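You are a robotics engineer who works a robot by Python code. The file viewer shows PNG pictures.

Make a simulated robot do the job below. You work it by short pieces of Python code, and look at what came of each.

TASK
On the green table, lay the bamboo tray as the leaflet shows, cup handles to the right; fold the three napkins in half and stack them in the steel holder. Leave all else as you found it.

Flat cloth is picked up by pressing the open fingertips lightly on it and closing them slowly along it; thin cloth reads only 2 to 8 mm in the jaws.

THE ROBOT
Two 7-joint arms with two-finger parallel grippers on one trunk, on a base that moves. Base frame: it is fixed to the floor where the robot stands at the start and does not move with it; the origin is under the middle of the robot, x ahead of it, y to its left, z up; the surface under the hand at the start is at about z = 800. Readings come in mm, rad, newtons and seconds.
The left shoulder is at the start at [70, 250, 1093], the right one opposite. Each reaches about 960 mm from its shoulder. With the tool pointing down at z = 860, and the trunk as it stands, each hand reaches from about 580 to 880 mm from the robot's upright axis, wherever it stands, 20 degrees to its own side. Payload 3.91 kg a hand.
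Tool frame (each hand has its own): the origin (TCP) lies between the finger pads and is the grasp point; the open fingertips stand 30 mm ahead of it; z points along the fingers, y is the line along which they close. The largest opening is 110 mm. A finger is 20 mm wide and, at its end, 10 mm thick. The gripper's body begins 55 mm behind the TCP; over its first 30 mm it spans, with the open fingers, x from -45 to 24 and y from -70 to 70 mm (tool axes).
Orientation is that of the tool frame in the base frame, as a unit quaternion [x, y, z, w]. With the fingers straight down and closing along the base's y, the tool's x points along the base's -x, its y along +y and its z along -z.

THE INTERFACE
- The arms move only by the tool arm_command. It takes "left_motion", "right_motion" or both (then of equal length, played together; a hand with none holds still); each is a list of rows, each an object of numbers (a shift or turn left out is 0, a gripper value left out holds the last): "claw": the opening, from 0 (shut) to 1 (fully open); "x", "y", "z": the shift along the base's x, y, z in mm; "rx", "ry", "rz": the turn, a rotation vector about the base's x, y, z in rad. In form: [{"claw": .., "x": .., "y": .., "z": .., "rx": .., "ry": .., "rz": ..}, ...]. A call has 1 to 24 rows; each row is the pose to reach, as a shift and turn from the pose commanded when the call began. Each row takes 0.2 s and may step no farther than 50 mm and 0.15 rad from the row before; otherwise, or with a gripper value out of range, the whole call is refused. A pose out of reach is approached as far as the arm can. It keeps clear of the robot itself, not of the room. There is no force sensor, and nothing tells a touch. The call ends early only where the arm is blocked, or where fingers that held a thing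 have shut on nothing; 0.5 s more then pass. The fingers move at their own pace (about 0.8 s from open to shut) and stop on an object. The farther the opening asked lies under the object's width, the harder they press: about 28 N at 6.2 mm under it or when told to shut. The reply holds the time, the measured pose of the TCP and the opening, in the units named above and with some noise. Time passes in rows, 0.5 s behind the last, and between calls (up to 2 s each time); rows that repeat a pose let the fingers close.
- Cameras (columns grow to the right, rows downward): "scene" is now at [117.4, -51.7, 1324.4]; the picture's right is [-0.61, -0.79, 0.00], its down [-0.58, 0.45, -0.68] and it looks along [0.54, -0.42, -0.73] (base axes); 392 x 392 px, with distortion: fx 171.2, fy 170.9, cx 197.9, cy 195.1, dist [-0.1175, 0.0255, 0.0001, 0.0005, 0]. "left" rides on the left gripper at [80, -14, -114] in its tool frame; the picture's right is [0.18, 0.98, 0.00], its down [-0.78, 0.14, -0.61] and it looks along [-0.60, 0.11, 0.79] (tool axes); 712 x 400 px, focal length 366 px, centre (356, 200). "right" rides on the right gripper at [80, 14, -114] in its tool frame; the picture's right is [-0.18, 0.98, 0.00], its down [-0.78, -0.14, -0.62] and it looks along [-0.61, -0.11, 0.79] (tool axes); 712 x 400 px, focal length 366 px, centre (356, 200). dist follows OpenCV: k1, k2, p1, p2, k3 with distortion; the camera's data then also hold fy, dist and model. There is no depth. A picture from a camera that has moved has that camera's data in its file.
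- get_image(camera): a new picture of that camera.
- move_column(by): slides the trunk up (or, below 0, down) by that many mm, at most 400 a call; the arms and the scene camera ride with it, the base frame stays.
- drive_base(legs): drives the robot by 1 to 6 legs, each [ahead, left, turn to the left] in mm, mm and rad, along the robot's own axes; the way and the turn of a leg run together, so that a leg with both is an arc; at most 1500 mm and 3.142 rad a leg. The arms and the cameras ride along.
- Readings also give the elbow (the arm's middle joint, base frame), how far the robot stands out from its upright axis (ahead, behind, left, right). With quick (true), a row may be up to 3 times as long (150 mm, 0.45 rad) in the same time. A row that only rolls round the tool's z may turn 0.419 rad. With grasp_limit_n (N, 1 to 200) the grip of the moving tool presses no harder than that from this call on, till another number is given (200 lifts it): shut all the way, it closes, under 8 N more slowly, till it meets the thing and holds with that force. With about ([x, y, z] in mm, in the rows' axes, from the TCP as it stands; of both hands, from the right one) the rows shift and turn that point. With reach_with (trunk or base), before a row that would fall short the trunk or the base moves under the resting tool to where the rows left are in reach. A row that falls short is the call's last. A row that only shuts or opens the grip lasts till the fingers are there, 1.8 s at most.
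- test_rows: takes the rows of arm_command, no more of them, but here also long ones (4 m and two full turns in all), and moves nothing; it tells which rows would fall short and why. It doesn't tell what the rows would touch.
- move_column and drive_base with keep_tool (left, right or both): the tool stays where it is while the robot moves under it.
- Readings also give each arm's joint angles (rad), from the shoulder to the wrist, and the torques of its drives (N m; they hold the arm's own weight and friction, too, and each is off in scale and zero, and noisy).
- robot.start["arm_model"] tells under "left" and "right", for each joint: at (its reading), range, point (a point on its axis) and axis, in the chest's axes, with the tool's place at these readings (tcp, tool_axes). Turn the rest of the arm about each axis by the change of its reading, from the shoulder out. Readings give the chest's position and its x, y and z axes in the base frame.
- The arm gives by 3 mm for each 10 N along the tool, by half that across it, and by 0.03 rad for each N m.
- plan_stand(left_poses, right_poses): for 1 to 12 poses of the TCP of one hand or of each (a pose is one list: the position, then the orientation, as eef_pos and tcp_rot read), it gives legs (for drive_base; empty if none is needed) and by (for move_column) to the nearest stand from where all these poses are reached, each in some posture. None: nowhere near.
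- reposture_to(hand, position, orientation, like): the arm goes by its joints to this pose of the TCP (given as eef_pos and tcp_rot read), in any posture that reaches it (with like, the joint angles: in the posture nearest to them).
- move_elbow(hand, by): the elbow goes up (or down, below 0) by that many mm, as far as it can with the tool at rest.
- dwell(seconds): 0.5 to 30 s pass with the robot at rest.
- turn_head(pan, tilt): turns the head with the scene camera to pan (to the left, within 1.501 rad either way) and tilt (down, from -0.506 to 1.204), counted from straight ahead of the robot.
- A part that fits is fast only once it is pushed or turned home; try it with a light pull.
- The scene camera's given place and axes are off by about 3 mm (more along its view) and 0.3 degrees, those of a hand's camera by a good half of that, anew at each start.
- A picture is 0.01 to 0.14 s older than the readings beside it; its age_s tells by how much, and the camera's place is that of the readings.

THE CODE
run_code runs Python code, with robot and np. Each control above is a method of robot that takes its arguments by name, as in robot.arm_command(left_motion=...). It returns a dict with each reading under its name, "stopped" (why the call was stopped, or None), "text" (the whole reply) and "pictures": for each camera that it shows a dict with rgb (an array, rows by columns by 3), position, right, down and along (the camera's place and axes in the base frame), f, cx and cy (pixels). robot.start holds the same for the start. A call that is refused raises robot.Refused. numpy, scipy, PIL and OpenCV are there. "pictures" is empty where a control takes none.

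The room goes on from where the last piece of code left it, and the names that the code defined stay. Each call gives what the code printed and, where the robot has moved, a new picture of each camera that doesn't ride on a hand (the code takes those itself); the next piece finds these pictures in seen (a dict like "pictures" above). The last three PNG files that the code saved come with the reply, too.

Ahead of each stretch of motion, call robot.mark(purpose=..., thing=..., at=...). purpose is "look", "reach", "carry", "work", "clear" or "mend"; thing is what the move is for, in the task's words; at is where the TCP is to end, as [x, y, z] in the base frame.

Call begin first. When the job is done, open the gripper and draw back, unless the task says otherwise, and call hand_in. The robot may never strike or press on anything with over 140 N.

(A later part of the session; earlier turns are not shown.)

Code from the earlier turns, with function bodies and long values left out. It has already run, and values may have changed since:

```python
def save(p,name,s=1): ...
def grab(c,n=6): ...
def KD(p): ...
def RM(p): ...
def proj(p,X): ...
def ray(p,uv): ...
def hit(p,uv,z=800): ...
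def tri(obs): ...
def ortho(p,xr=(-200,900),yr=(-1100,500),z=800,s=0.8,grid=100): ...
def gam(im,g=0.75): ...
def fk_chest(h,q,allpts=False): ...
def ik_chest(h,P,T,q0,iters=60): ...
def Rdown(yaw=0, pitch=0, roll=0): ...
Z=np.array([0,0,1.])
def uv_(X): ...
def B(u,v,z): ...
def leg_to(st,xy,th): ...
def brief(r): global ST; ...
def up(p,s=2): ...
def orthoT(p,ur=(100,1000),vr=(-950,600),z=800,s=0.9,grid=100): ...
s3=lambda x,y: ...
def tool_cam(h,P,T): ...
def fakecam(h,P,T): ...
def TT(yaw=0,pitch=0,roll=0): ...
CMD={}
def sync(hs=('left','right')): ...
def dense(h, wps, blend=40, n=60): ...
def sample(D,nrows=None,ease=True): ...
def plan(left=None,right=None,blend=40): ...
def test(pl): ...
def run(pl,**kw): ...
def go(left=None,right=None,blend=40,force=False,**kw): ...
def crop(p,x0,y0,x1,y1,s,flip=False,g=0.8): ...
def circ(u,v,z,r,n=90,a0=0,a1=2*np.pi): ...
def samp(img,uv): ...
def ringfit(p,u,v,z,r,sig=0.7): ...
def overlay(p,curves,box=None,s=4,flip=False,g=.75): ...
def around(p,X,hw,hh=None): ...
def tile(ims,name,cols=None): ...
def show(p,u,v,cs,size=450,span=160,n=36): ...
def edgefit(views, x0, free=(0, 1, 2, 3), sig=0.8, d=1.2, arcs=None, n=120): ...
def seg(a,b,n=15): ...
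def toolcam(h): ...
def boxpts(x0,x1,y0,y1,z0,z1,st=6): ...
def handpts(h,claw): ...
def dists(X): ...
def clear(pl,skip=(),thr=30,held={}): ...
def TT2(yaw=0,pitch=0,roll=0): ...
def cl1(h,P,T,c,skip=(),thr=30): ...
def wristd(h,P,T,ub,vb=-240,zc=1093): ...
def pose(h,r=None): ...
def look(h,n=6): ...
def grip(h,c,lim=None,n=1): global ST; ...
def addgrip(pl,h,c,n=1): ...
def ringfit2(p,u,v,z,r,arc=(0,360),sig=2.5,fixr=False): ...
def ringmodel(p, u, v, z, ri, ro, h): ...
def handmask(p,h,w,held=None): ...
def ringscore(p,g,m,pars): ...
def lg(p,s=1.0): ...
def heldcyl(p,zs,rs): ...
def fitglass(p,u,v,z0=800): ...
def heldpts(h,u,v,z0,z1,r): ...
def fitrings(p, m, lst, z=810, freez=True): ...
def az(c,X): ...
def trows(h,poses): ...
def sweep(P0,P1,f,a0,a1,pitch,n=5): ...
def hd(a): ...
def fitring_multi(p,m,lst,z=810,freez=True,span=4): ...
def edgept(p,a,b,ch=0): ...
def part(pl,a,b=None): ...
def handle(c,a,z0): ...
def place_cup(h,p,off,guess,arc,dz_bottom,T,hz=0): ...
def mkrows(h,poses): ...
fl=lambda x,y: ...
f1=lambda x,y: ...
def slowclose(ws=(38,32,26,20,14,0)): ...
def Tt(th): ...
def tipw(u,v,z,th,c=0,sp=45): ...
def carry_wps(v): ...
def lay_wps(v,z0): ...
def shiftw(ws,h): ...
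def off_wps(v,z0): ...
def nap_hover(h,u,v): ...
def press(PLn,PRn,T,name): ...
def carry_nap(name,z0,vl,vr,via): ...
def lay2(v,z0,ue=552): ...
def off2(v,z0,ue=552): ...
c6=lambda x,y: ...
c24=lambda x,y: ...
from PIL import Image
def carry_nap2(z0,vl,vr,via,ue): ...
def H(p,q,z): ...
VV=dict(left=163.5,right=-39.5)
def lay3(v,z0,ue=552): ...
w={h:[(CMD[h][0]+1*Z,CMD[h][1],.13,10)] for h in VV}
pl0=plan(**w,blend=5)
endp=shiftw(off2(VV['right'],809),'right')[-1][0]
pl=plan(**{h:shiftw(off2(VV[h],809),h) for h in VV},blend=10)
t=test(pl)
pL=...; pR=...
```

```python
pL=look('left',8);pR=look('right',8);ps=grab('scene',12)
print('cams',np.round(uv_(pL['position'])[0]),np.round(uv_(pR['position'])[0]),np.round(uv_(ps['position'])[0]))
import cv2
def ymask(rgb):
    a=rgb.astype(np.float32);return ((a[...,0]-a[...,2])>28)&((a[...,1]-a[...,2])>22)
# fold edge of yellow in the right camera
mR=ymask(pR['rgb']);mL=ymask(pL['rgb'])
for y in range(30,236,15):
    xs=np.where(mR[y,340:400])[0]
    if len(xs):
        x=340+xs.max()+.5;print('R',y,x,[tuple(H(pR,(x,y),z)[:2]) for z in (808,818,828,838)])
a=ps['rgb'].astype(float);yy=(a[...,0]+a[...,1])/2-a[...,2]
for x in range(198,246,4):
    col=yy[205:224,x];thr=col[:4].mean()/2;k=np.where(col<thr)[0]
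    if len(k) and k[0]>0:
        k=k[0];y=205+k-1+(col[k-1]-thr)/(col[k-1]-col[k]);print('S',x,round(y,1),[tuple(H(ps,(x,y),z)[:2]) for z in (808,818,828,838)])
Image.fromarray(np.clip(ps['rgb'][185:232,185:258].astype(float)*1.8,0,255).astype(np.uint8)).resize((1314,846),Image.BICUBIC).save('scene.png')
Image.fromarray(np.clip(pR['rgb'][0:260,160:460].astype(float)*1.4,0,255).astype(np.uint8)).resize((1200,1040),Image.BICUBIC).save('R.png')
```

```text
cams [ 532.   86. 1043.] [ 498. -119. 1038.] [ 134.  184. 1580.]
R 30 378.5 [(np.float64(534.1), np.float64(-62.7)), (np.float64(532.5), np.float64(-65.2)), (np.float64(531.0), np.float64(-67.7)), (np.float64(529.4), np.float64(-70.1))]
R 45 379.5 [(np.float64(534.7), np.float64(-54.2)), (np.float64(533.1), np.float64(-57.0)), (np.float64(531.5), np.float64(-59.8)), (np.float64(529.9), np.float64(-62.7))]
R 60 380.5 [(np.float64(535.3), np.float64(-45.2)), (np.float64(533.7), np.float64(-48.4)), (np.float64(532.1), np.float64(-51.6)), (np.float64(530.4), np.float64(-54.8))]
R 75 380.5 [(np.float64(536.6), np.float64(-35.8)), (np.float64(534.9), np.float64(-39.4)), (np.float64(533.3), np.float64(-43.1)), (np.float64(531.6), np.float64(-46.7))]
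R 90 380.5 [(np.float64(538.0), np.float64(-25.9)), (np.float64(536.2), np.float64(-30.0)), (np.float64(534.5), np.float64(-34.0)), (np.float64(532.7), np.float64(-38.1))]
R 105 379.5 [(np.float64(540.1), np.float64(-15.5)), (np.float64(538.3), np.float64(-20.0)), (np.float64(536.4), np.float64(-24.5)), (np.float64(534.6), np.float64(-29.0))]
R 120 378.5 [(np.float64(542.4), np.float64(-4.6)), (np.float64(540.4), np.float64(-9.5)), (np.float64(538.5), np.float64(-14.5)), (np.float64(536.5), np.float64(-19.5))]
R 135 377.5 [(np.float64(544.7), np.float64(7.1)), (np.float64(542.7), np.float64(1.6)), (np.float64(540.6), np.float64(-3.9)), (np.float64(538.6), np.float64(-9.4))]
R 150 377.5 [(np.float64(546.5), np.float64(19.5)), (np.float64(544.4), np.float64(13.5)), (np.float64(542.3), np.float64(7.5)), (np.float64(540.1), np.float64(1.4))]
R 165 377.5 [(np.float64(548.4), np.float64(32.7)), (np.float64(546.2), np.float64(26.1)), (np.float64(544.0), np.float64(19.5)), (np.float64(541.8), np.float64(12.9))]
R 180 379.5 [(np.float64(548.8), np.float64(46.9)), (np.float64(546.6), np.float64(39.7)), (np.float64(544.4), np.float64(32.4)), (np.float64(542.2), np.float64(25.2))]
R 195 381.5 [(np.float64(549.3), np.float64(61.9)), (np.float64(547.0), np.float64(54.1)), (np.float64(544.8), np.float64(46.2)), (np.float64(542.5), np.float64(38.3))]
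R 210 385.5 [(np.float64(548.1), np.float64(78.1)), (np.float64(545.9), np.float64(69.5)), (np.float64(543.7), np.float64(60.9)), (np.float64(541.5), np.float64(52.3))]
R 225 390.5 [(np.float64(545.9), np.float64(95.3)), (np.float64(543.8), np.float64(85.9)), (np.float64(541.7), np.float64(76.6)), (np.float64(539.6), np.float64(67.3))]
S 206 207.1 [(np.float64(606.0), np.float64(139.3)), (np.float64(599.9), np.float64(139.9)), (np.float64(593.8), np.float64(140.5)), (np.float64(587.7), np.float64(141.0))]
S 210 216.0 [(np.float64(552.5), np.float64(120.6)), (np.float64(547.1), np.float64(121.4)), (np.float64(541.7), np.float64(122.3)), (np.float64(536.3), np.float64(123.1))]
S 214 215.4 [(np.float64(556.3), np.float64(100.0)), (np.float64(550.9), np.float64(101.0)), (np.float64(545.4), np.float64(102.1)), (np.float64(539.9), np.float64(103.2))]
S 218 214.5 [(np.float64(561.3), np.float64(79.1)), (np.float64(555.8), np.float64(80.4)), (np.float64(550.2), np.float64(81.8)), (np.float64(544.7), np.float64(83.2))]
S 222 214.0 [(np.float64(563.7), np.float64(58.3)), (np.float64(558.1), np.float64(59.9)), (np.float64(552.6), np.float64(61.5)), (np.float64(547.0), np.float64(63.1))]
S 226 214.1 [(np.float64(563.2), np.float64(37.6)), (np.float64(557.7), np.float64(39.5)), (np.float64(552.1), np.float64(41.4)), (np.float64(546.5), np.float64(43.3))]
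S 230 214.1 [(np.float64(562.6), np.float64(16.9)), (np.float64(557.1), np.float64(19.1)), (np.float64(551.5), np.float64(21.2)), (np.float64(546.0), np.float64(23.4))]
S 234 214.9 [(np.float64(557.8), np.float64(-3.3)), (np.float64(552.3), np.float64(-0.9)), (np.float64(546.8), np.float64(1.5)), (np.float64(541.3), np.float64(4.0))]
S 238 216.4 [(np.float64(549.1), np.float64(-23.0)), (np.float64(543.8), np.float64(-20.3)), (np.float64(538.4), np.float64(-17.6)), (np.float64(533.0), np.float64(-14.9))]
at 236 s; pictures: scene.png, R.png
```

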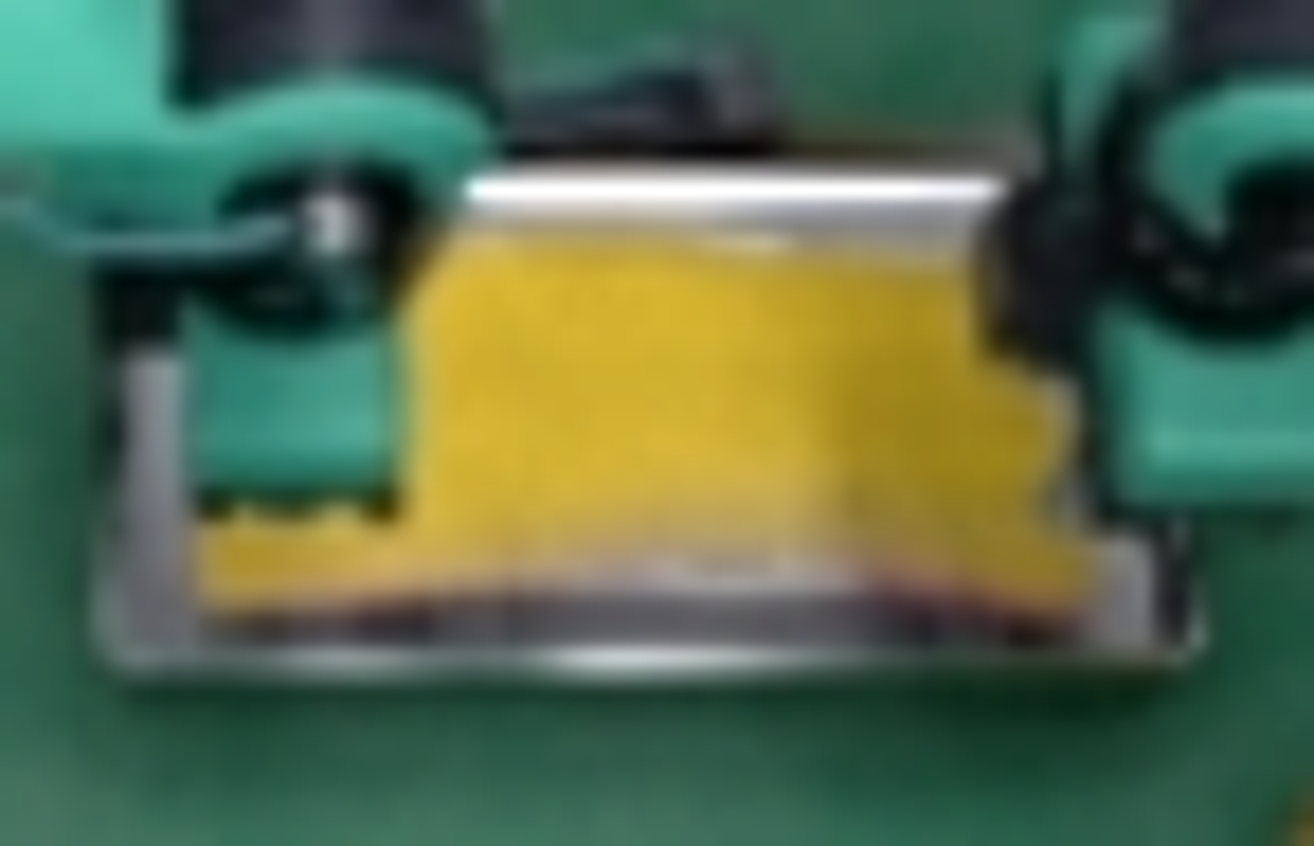

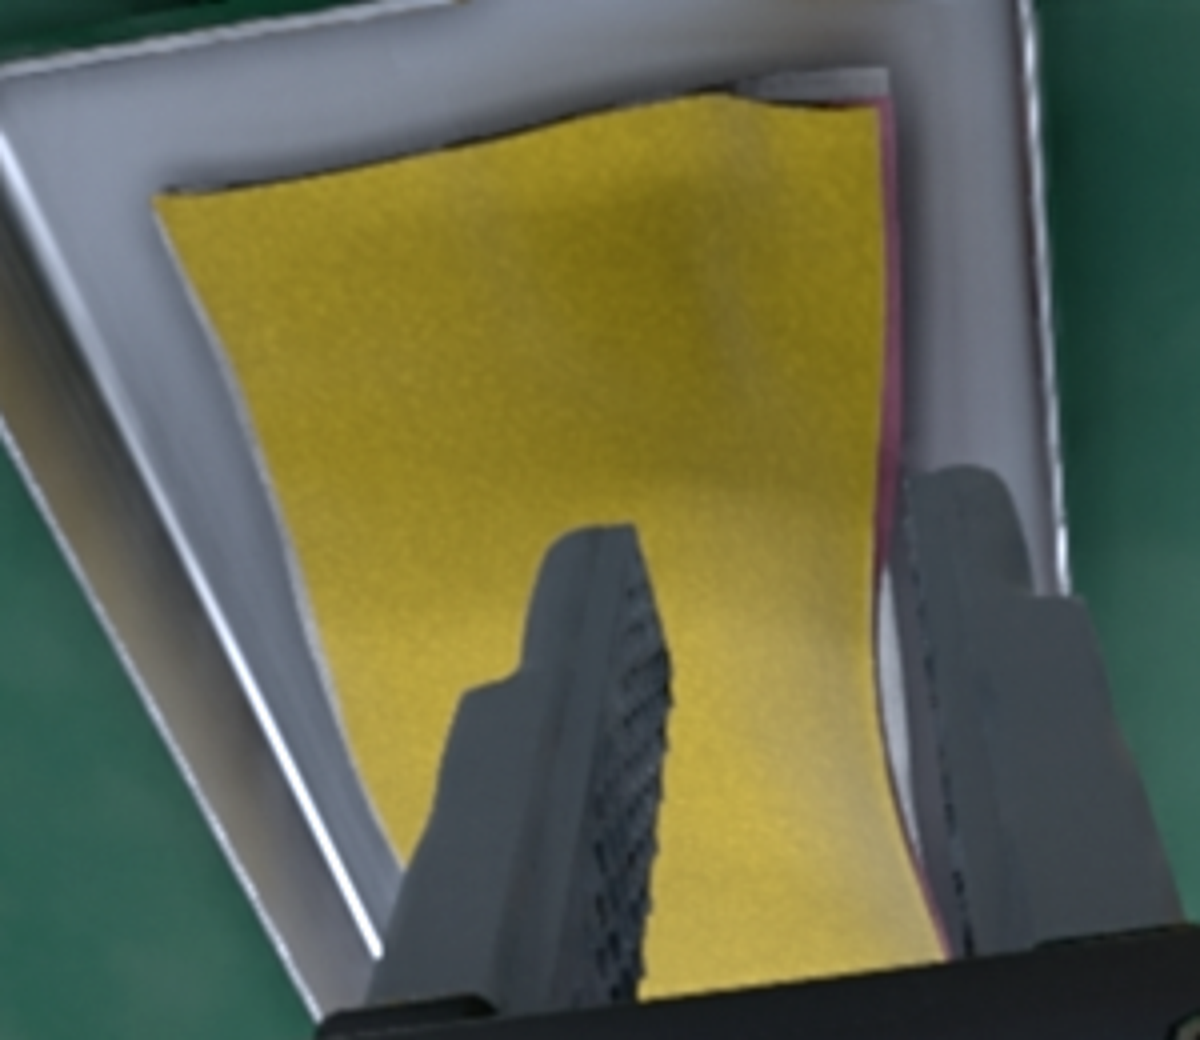

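```python
print(np.round(uv_(TT(0,0)[:,0])[0],2),np.round(uv_(TT(90,0)[:,0])[0],2))
for end,yaw,pit in [((380,0,950),10,0),((380,-10,950),20,0),((400,-10,950),20,10)]:
    pl=plan(right=[(B(470,-35,950),TT(60,0),.6,35),(B(*end),TT(yaw,pit),1,35)],blend=30)
    clear(pl,thr=80);print(test(pl))
```

```text
[-1.  0.  0.] [-0. -1.  0.]
right 12 rows; {'fing-gA': (70, 10), 'fing-hnear': (66, 0), 'fing-hright': (74, 0)}
hands apart 52
every row is in reach
right 11 rows; {'fing-gA': (64, 10), 'fing-hnear': (66, 0), 'fing-hright': (74, 0)}
hands apart 52
every row is in reach
right 11 rows; {'fing-gA': (68, 10), 'fing-hnear': (66, 0), 'fing-hright': (74, 0)}
hands apart 52
every row is in reach
at 236 s; pictures: scene
```

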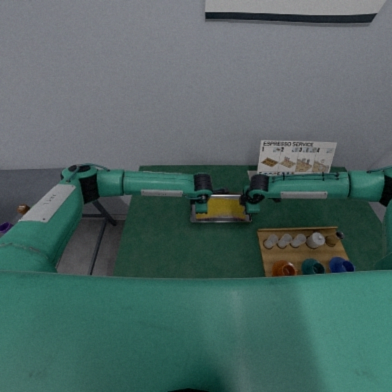

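```python
pl=plan(right=[(B(470,-35,958),TT(60,0),.6,35),(B(370,5,978),TT(8,0),1,35)],blend=30)
clear(pl,thr=110);t=test(pl);print(t)
if 'every row' in t:
    robot.mark(purpose='clear',thing='yellow napkin',at=[float(x) for x in pl['right'][-1][0]])
    pR0=pR
    r=run(pl)
    pR=look('right',10);ps=grab('scene',10)
    Image.fromarray(pR['rgb'].astype(np.uint8)).resize((1424,800),Image.BICUBIC).save('R.png')
    Image.fromarray(np.clip(pR['rgb'][20:220,130:560].astype(float)*1.3,0,255).astype(np.uint8)).resize((1720,800),Image.BICUBIC).save('R2.png')
```

```text
right 12 rows; {'fing-gA': (87, 9), 'fing-table': (96, 0), 'fing-tray': (101, 0), 'fing-trayback': (89, 0), 'fing-hfloor': (94, 0), 'fing-hnear': (67, 0), 'fing-hright': (74, 0)}
hands apart 52
every row is in reach
t 239.2 stopped None base [64.6, 173.3, -0.33] chest z 1358.6
  left uvz [537.8 165.5 929.2] w 28.4 q [1.185, 0.265, -1.731, 1.632, -2.152, 1.328, -0.082] elb [ 438.3  520.1 1208.9]
  right uvz [370.9   5.8 978.8] w 109.8 q [1.196, 0.852, -1.791, 2.293, 1.037, -1.372, 1.377] elb [ 330.9 -353.7 1253. ]
  err right [0.9 0.8 0.8] 0.006 rows 12
at 239 s; pictures: scene, R.png, R2.png
```

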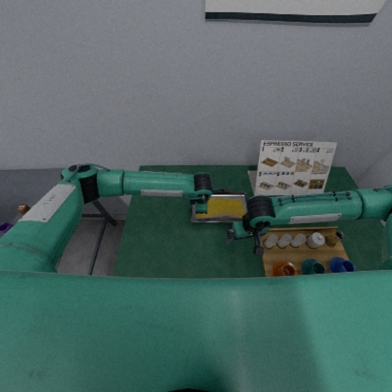

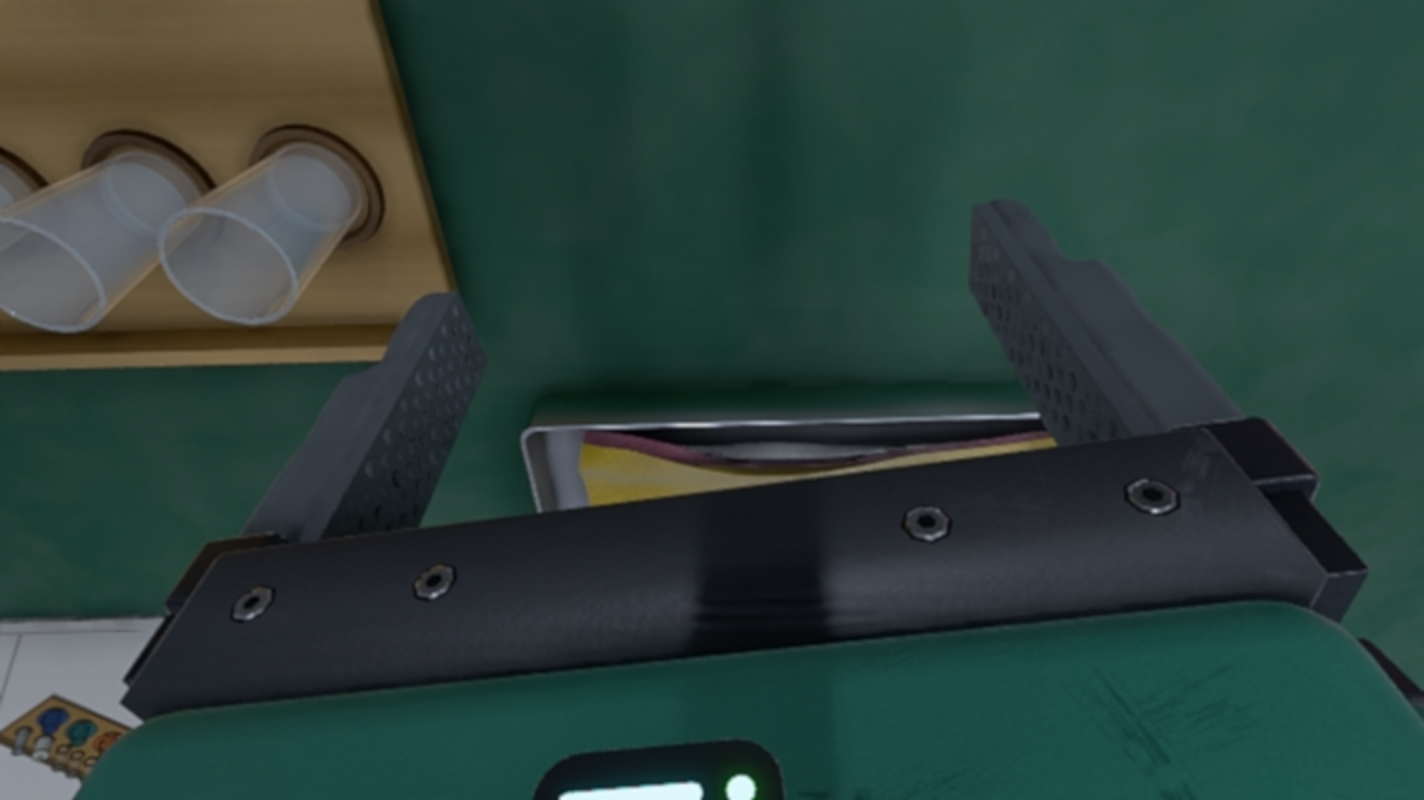

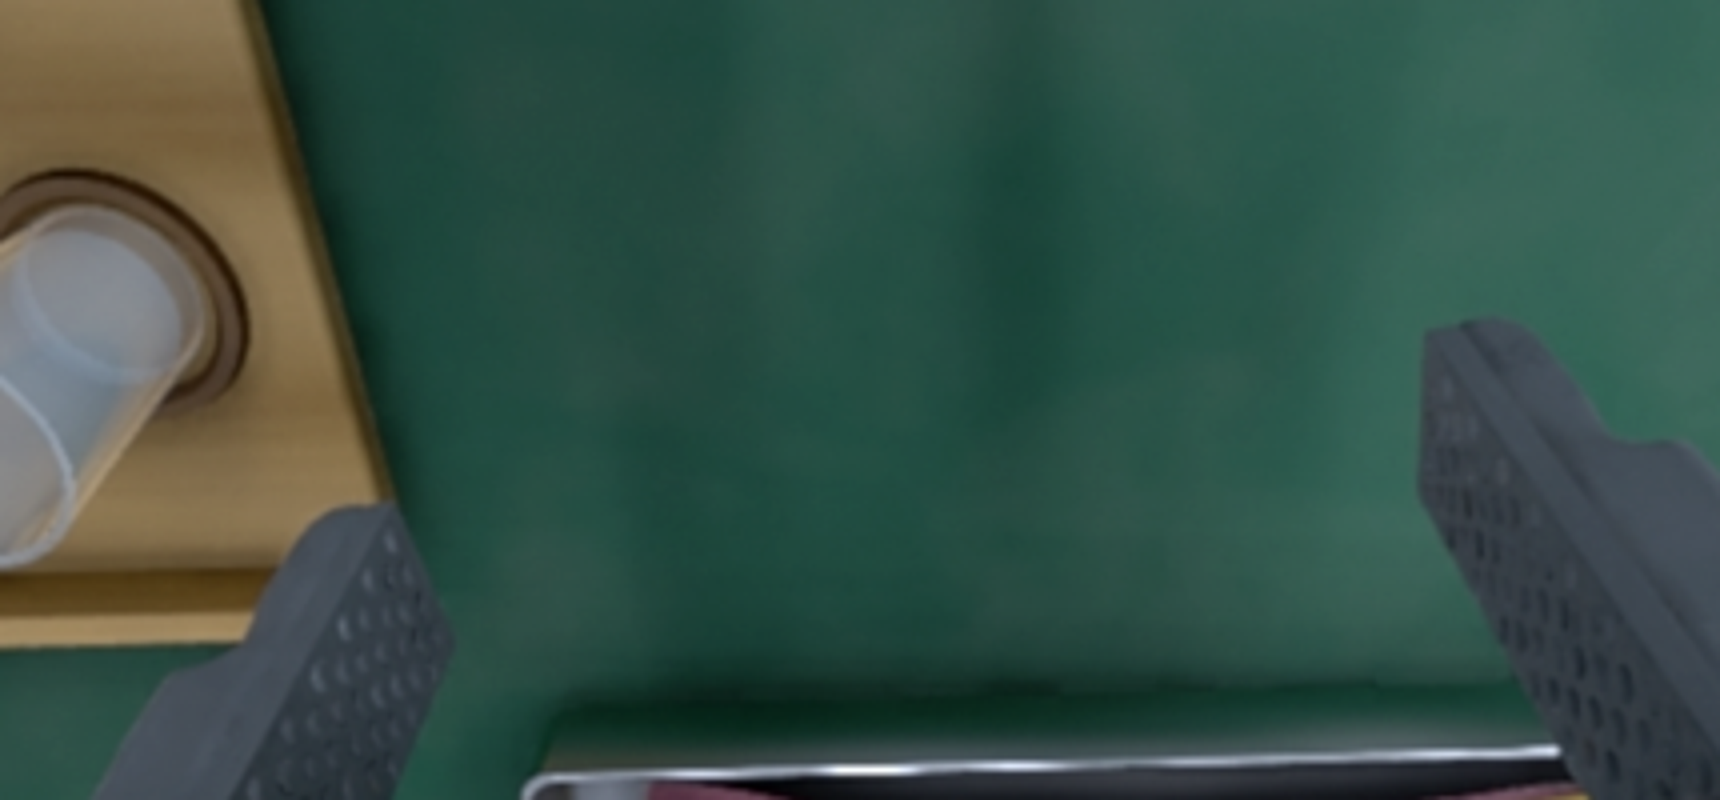

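```python
pR=look('right',16)
x0,y0,x1,y1=255,190,545,265;s=6
im=np.clip(255*(pR['rgb'][y0:y1,x0:x1].astype(float)/255)**.6,0,255).astype(np.uint8)
Image.fromarray(im[::-1,::-1]).resize(((x1-x0)*s,(y1-y0)*s),Image.BICUBIC).save('R2.png')
mR=ymask(pR['rgb'])
print('cam',np.round(uv_(pR['position'])[0]))
# triangulate yellow's fold edge against the earlier right picture
m0=ymask(pR0['rgb']);E0=[]
for y in range(28,236,2):
    xs=np.where(m0[y,340:400])[0]
    if len(xs): E0.append((340+xs.max()+.5,y))
a=pR['rgb'].astype(float);yy=(a[...,0]+a[...,1])/2-a[...,2]
for x in range(296,526,12):
    col=yy[210:250,x];k=np.where(col>14)[0]
    if not len(k): print(x,'none');continue
    k=k[0];y=210+k-1+(14-col[k-1])/(col[k]-col[k-1])
    best=None
    for z in np.arange(795,860,1.):
        X=uv_(hit(pR,(x,y),z))[0];C=np.array([uv_(hit(pR0,e,z))[0] for e in E0[::3]])
        if X[1]>C[:,1].max() or X[1]<C[:,1].min(): continue
        d=abs(np.interp(X[1],C[:,1],C[:,0])-X[0])
        if best is None or d<best[0]: best=(round(d,1),np.round(X,1))
    print(x,round(y,1),best,H(pR,(x,y),820))
```

```text
cam [ 290.    8. 1092.]
296 221.0 (np.float64(0.4), array([533.9, -60.1, 811. ])) [526.1 -57.9 820. ]
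308 222.4 (np.float64(0.0), array([534.5, -47.6, 813. ])) [528.4 -46.2 820. ]
320 224.9 (np.float64(0.0), array([535.8, -35.3, 816. ])) [532.2 -34.7 820. ]
332 228.2 (np.float64(0.3), array([538. , -23.2, 819. ])) [537.1 -23.1 820. ]
344 231.2 (np.float64(0.0), array([539.7, -11.1, 822. ])) [541.6 -11.2 820. ]
356 232.4 (np.float64(0.3), array([541.8,   0.9, 822. ])) [543.7   0.8 820. ]
368 233.2 (np.float64(0.4), array([544.3,  13. , 821. ])) [545.2  13.  820. ]
380 233.6 (np.float64(0.4), array([545.3,  25.1, 821. ])) [546.3  25.2 820. ]
392 233.5 (np.float64(0.2), array([545.7,  37.3, 821. ])) [546.7  37.4 820. ]
404 233.4 (np.float64(0.3), array([547. ,  49.6, 820. ])) [547.   49.6 820. ]
416 233.0 (np.float64(0.2), array([545.9,  61.6, 821. ])) [546.9  61.8 820. ]
428 231.9 (np.float64(0.1), array([544.8,  73.6, 821. ])) [545.8  73.9 820. ]
440 229.9 (np.float64(0.1), array([543.5,  85.8, 820. ])) [543.5  85.8 820. ]
452 227.4 (np.float64(4.2), array([548.8, 100.4, 811. ])) [540.5  97.5 820. ]
464 225.6 None [538.6 109.2 820. ]
476 224.1 None [537.  120.9 820. ]
488 222.6 None [535.4 132.5 820. ]
500 221.1 None [533.8 144.  820. ]
512 219.5 None [532.2 155.5 820. ]
524 217.5 None [530.1 166.7 820. ]
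at 239 s; pictures: R2.png
```

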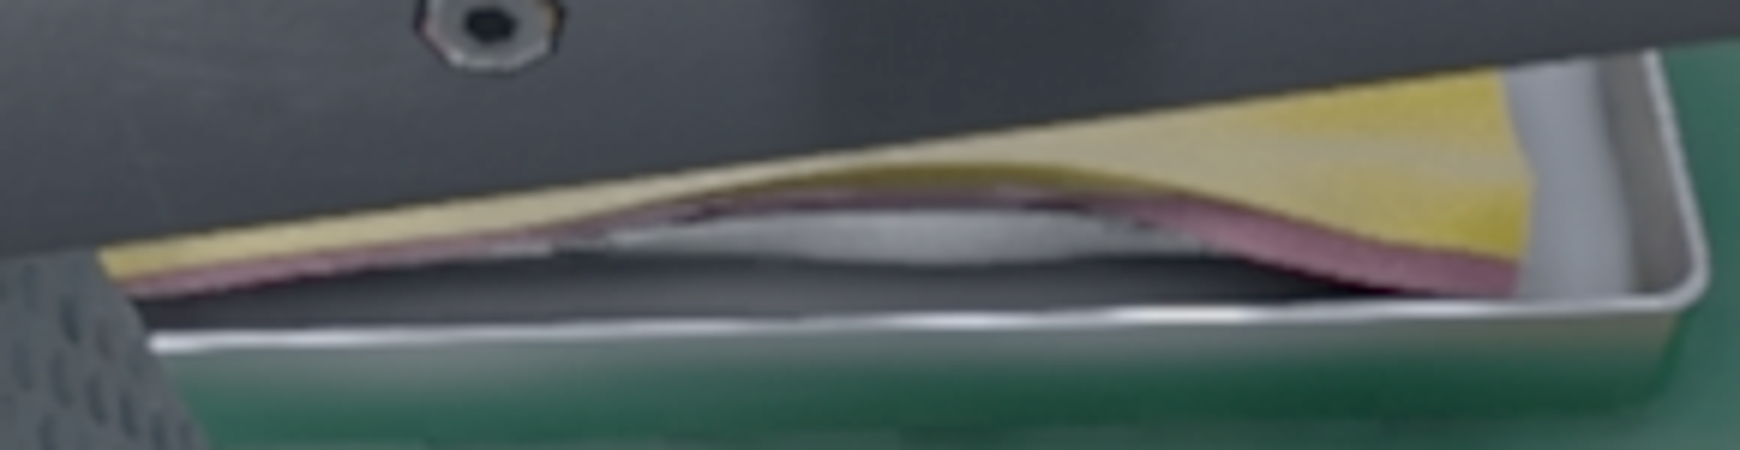

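```python
P,T,c=CMD['right'];X=np.vstack(handpts('right',c))@T.T+P
print({k:round(float(v)) for k,v in dists(X).items() if v<170})
pl=plan(left=[(B(490,215,965),TT(65,0),.6,35),(B(390,300,1000),TT(15,0),1,35)],blend=30)
clear(pl,thr=110);t=test(pl);print(t)
if 'every row' in t:
    robot.mark(purpose='clear',thing='yellow napkin',at=[float(x) for x in pl['left'][-1][0]])
    r=run(pl)
    pL=look('left',8);pR=look('right',8);ps=grab('scene',16)
    g=lambda a:np.clip(255*(a.astype(float)/255)**.7,0,255).astype(np.uint8)
    Image.fromarray(g(ps['rgb'][130:290,130:380])).resize((1500,960),Image.BICUBIC).save('scene.png')
    Image.fromarray(g(np.vstack([pL['rgb'][::-1,::-1],pR['rgb'][::-1,::-1]]))).save('hands.png')
```

```text
{'gC': 150, 'gA': 96, 'sO': 160, 'cO': 156, 'table': 148, 'tray': 141, 'trayback': 152, 'hnear': 169}
left 11 rows; {'fing-table': (97, 0), 'fing-hfloor': (95, 0), 'fing-hnear': (67, 0), 'fing-hleft': (75, 0)}
hands apart 54
every row is in reach
t 242.0 stopped None base [64.6, 173.3, -0.33] chest z 1359.1
  left uvz [ 390.4  301.8 1001.1] w 110.0 q [1.388, 0.644, -1.908, 2.231, -1.979, 1.314, -1.213] elb [ 401.8  659.7 1291.7]
  right uvz [371.1   6.1 978.7] w 109.8 q [1.194, 0.852, -1.792, 2.292, 1.038, -1.37, 1.372] elb [ 330.9 -353.7 1253. ]
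  err left [0.4 1.8 1.1] 0.006 rows 11
at 242 s; pictures: scene, scene.png, hands.png
```

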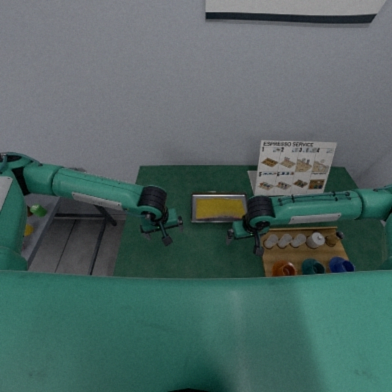

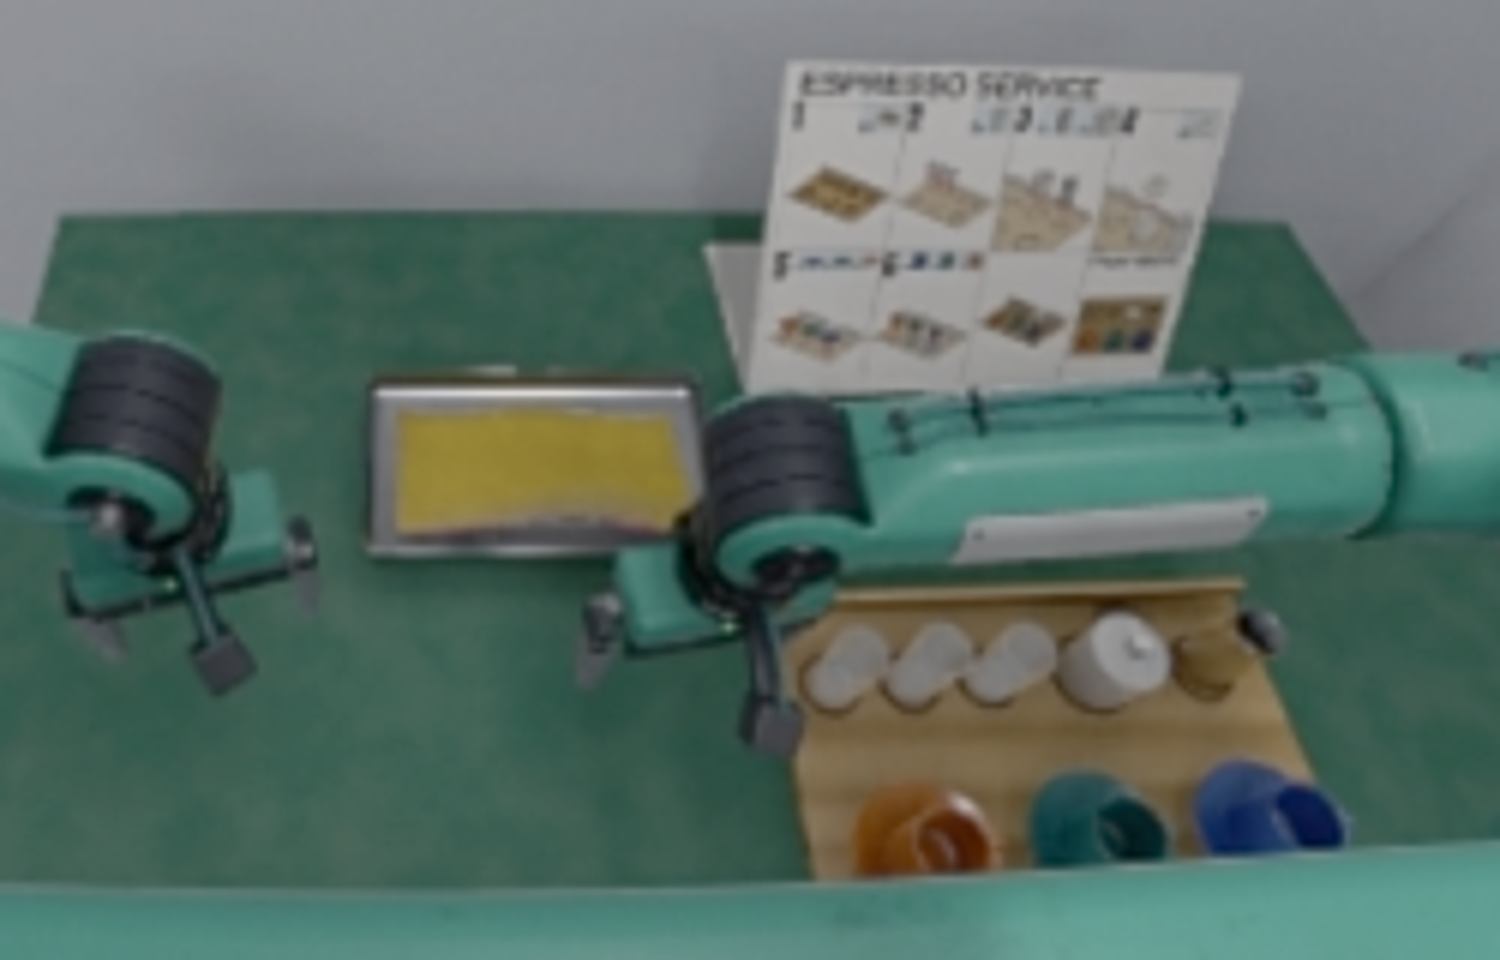

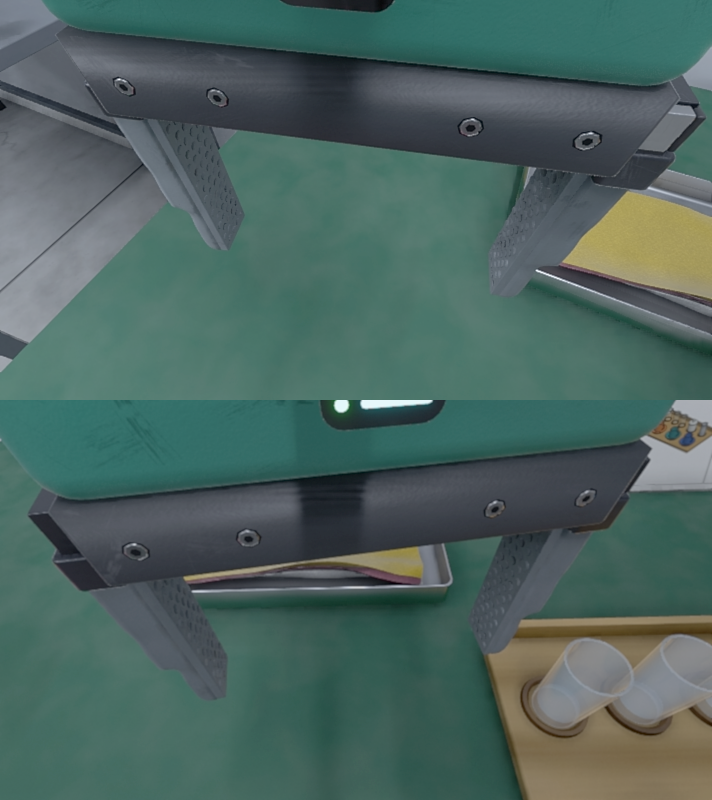

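Request:
hand_in()

```text
Handed in.
```

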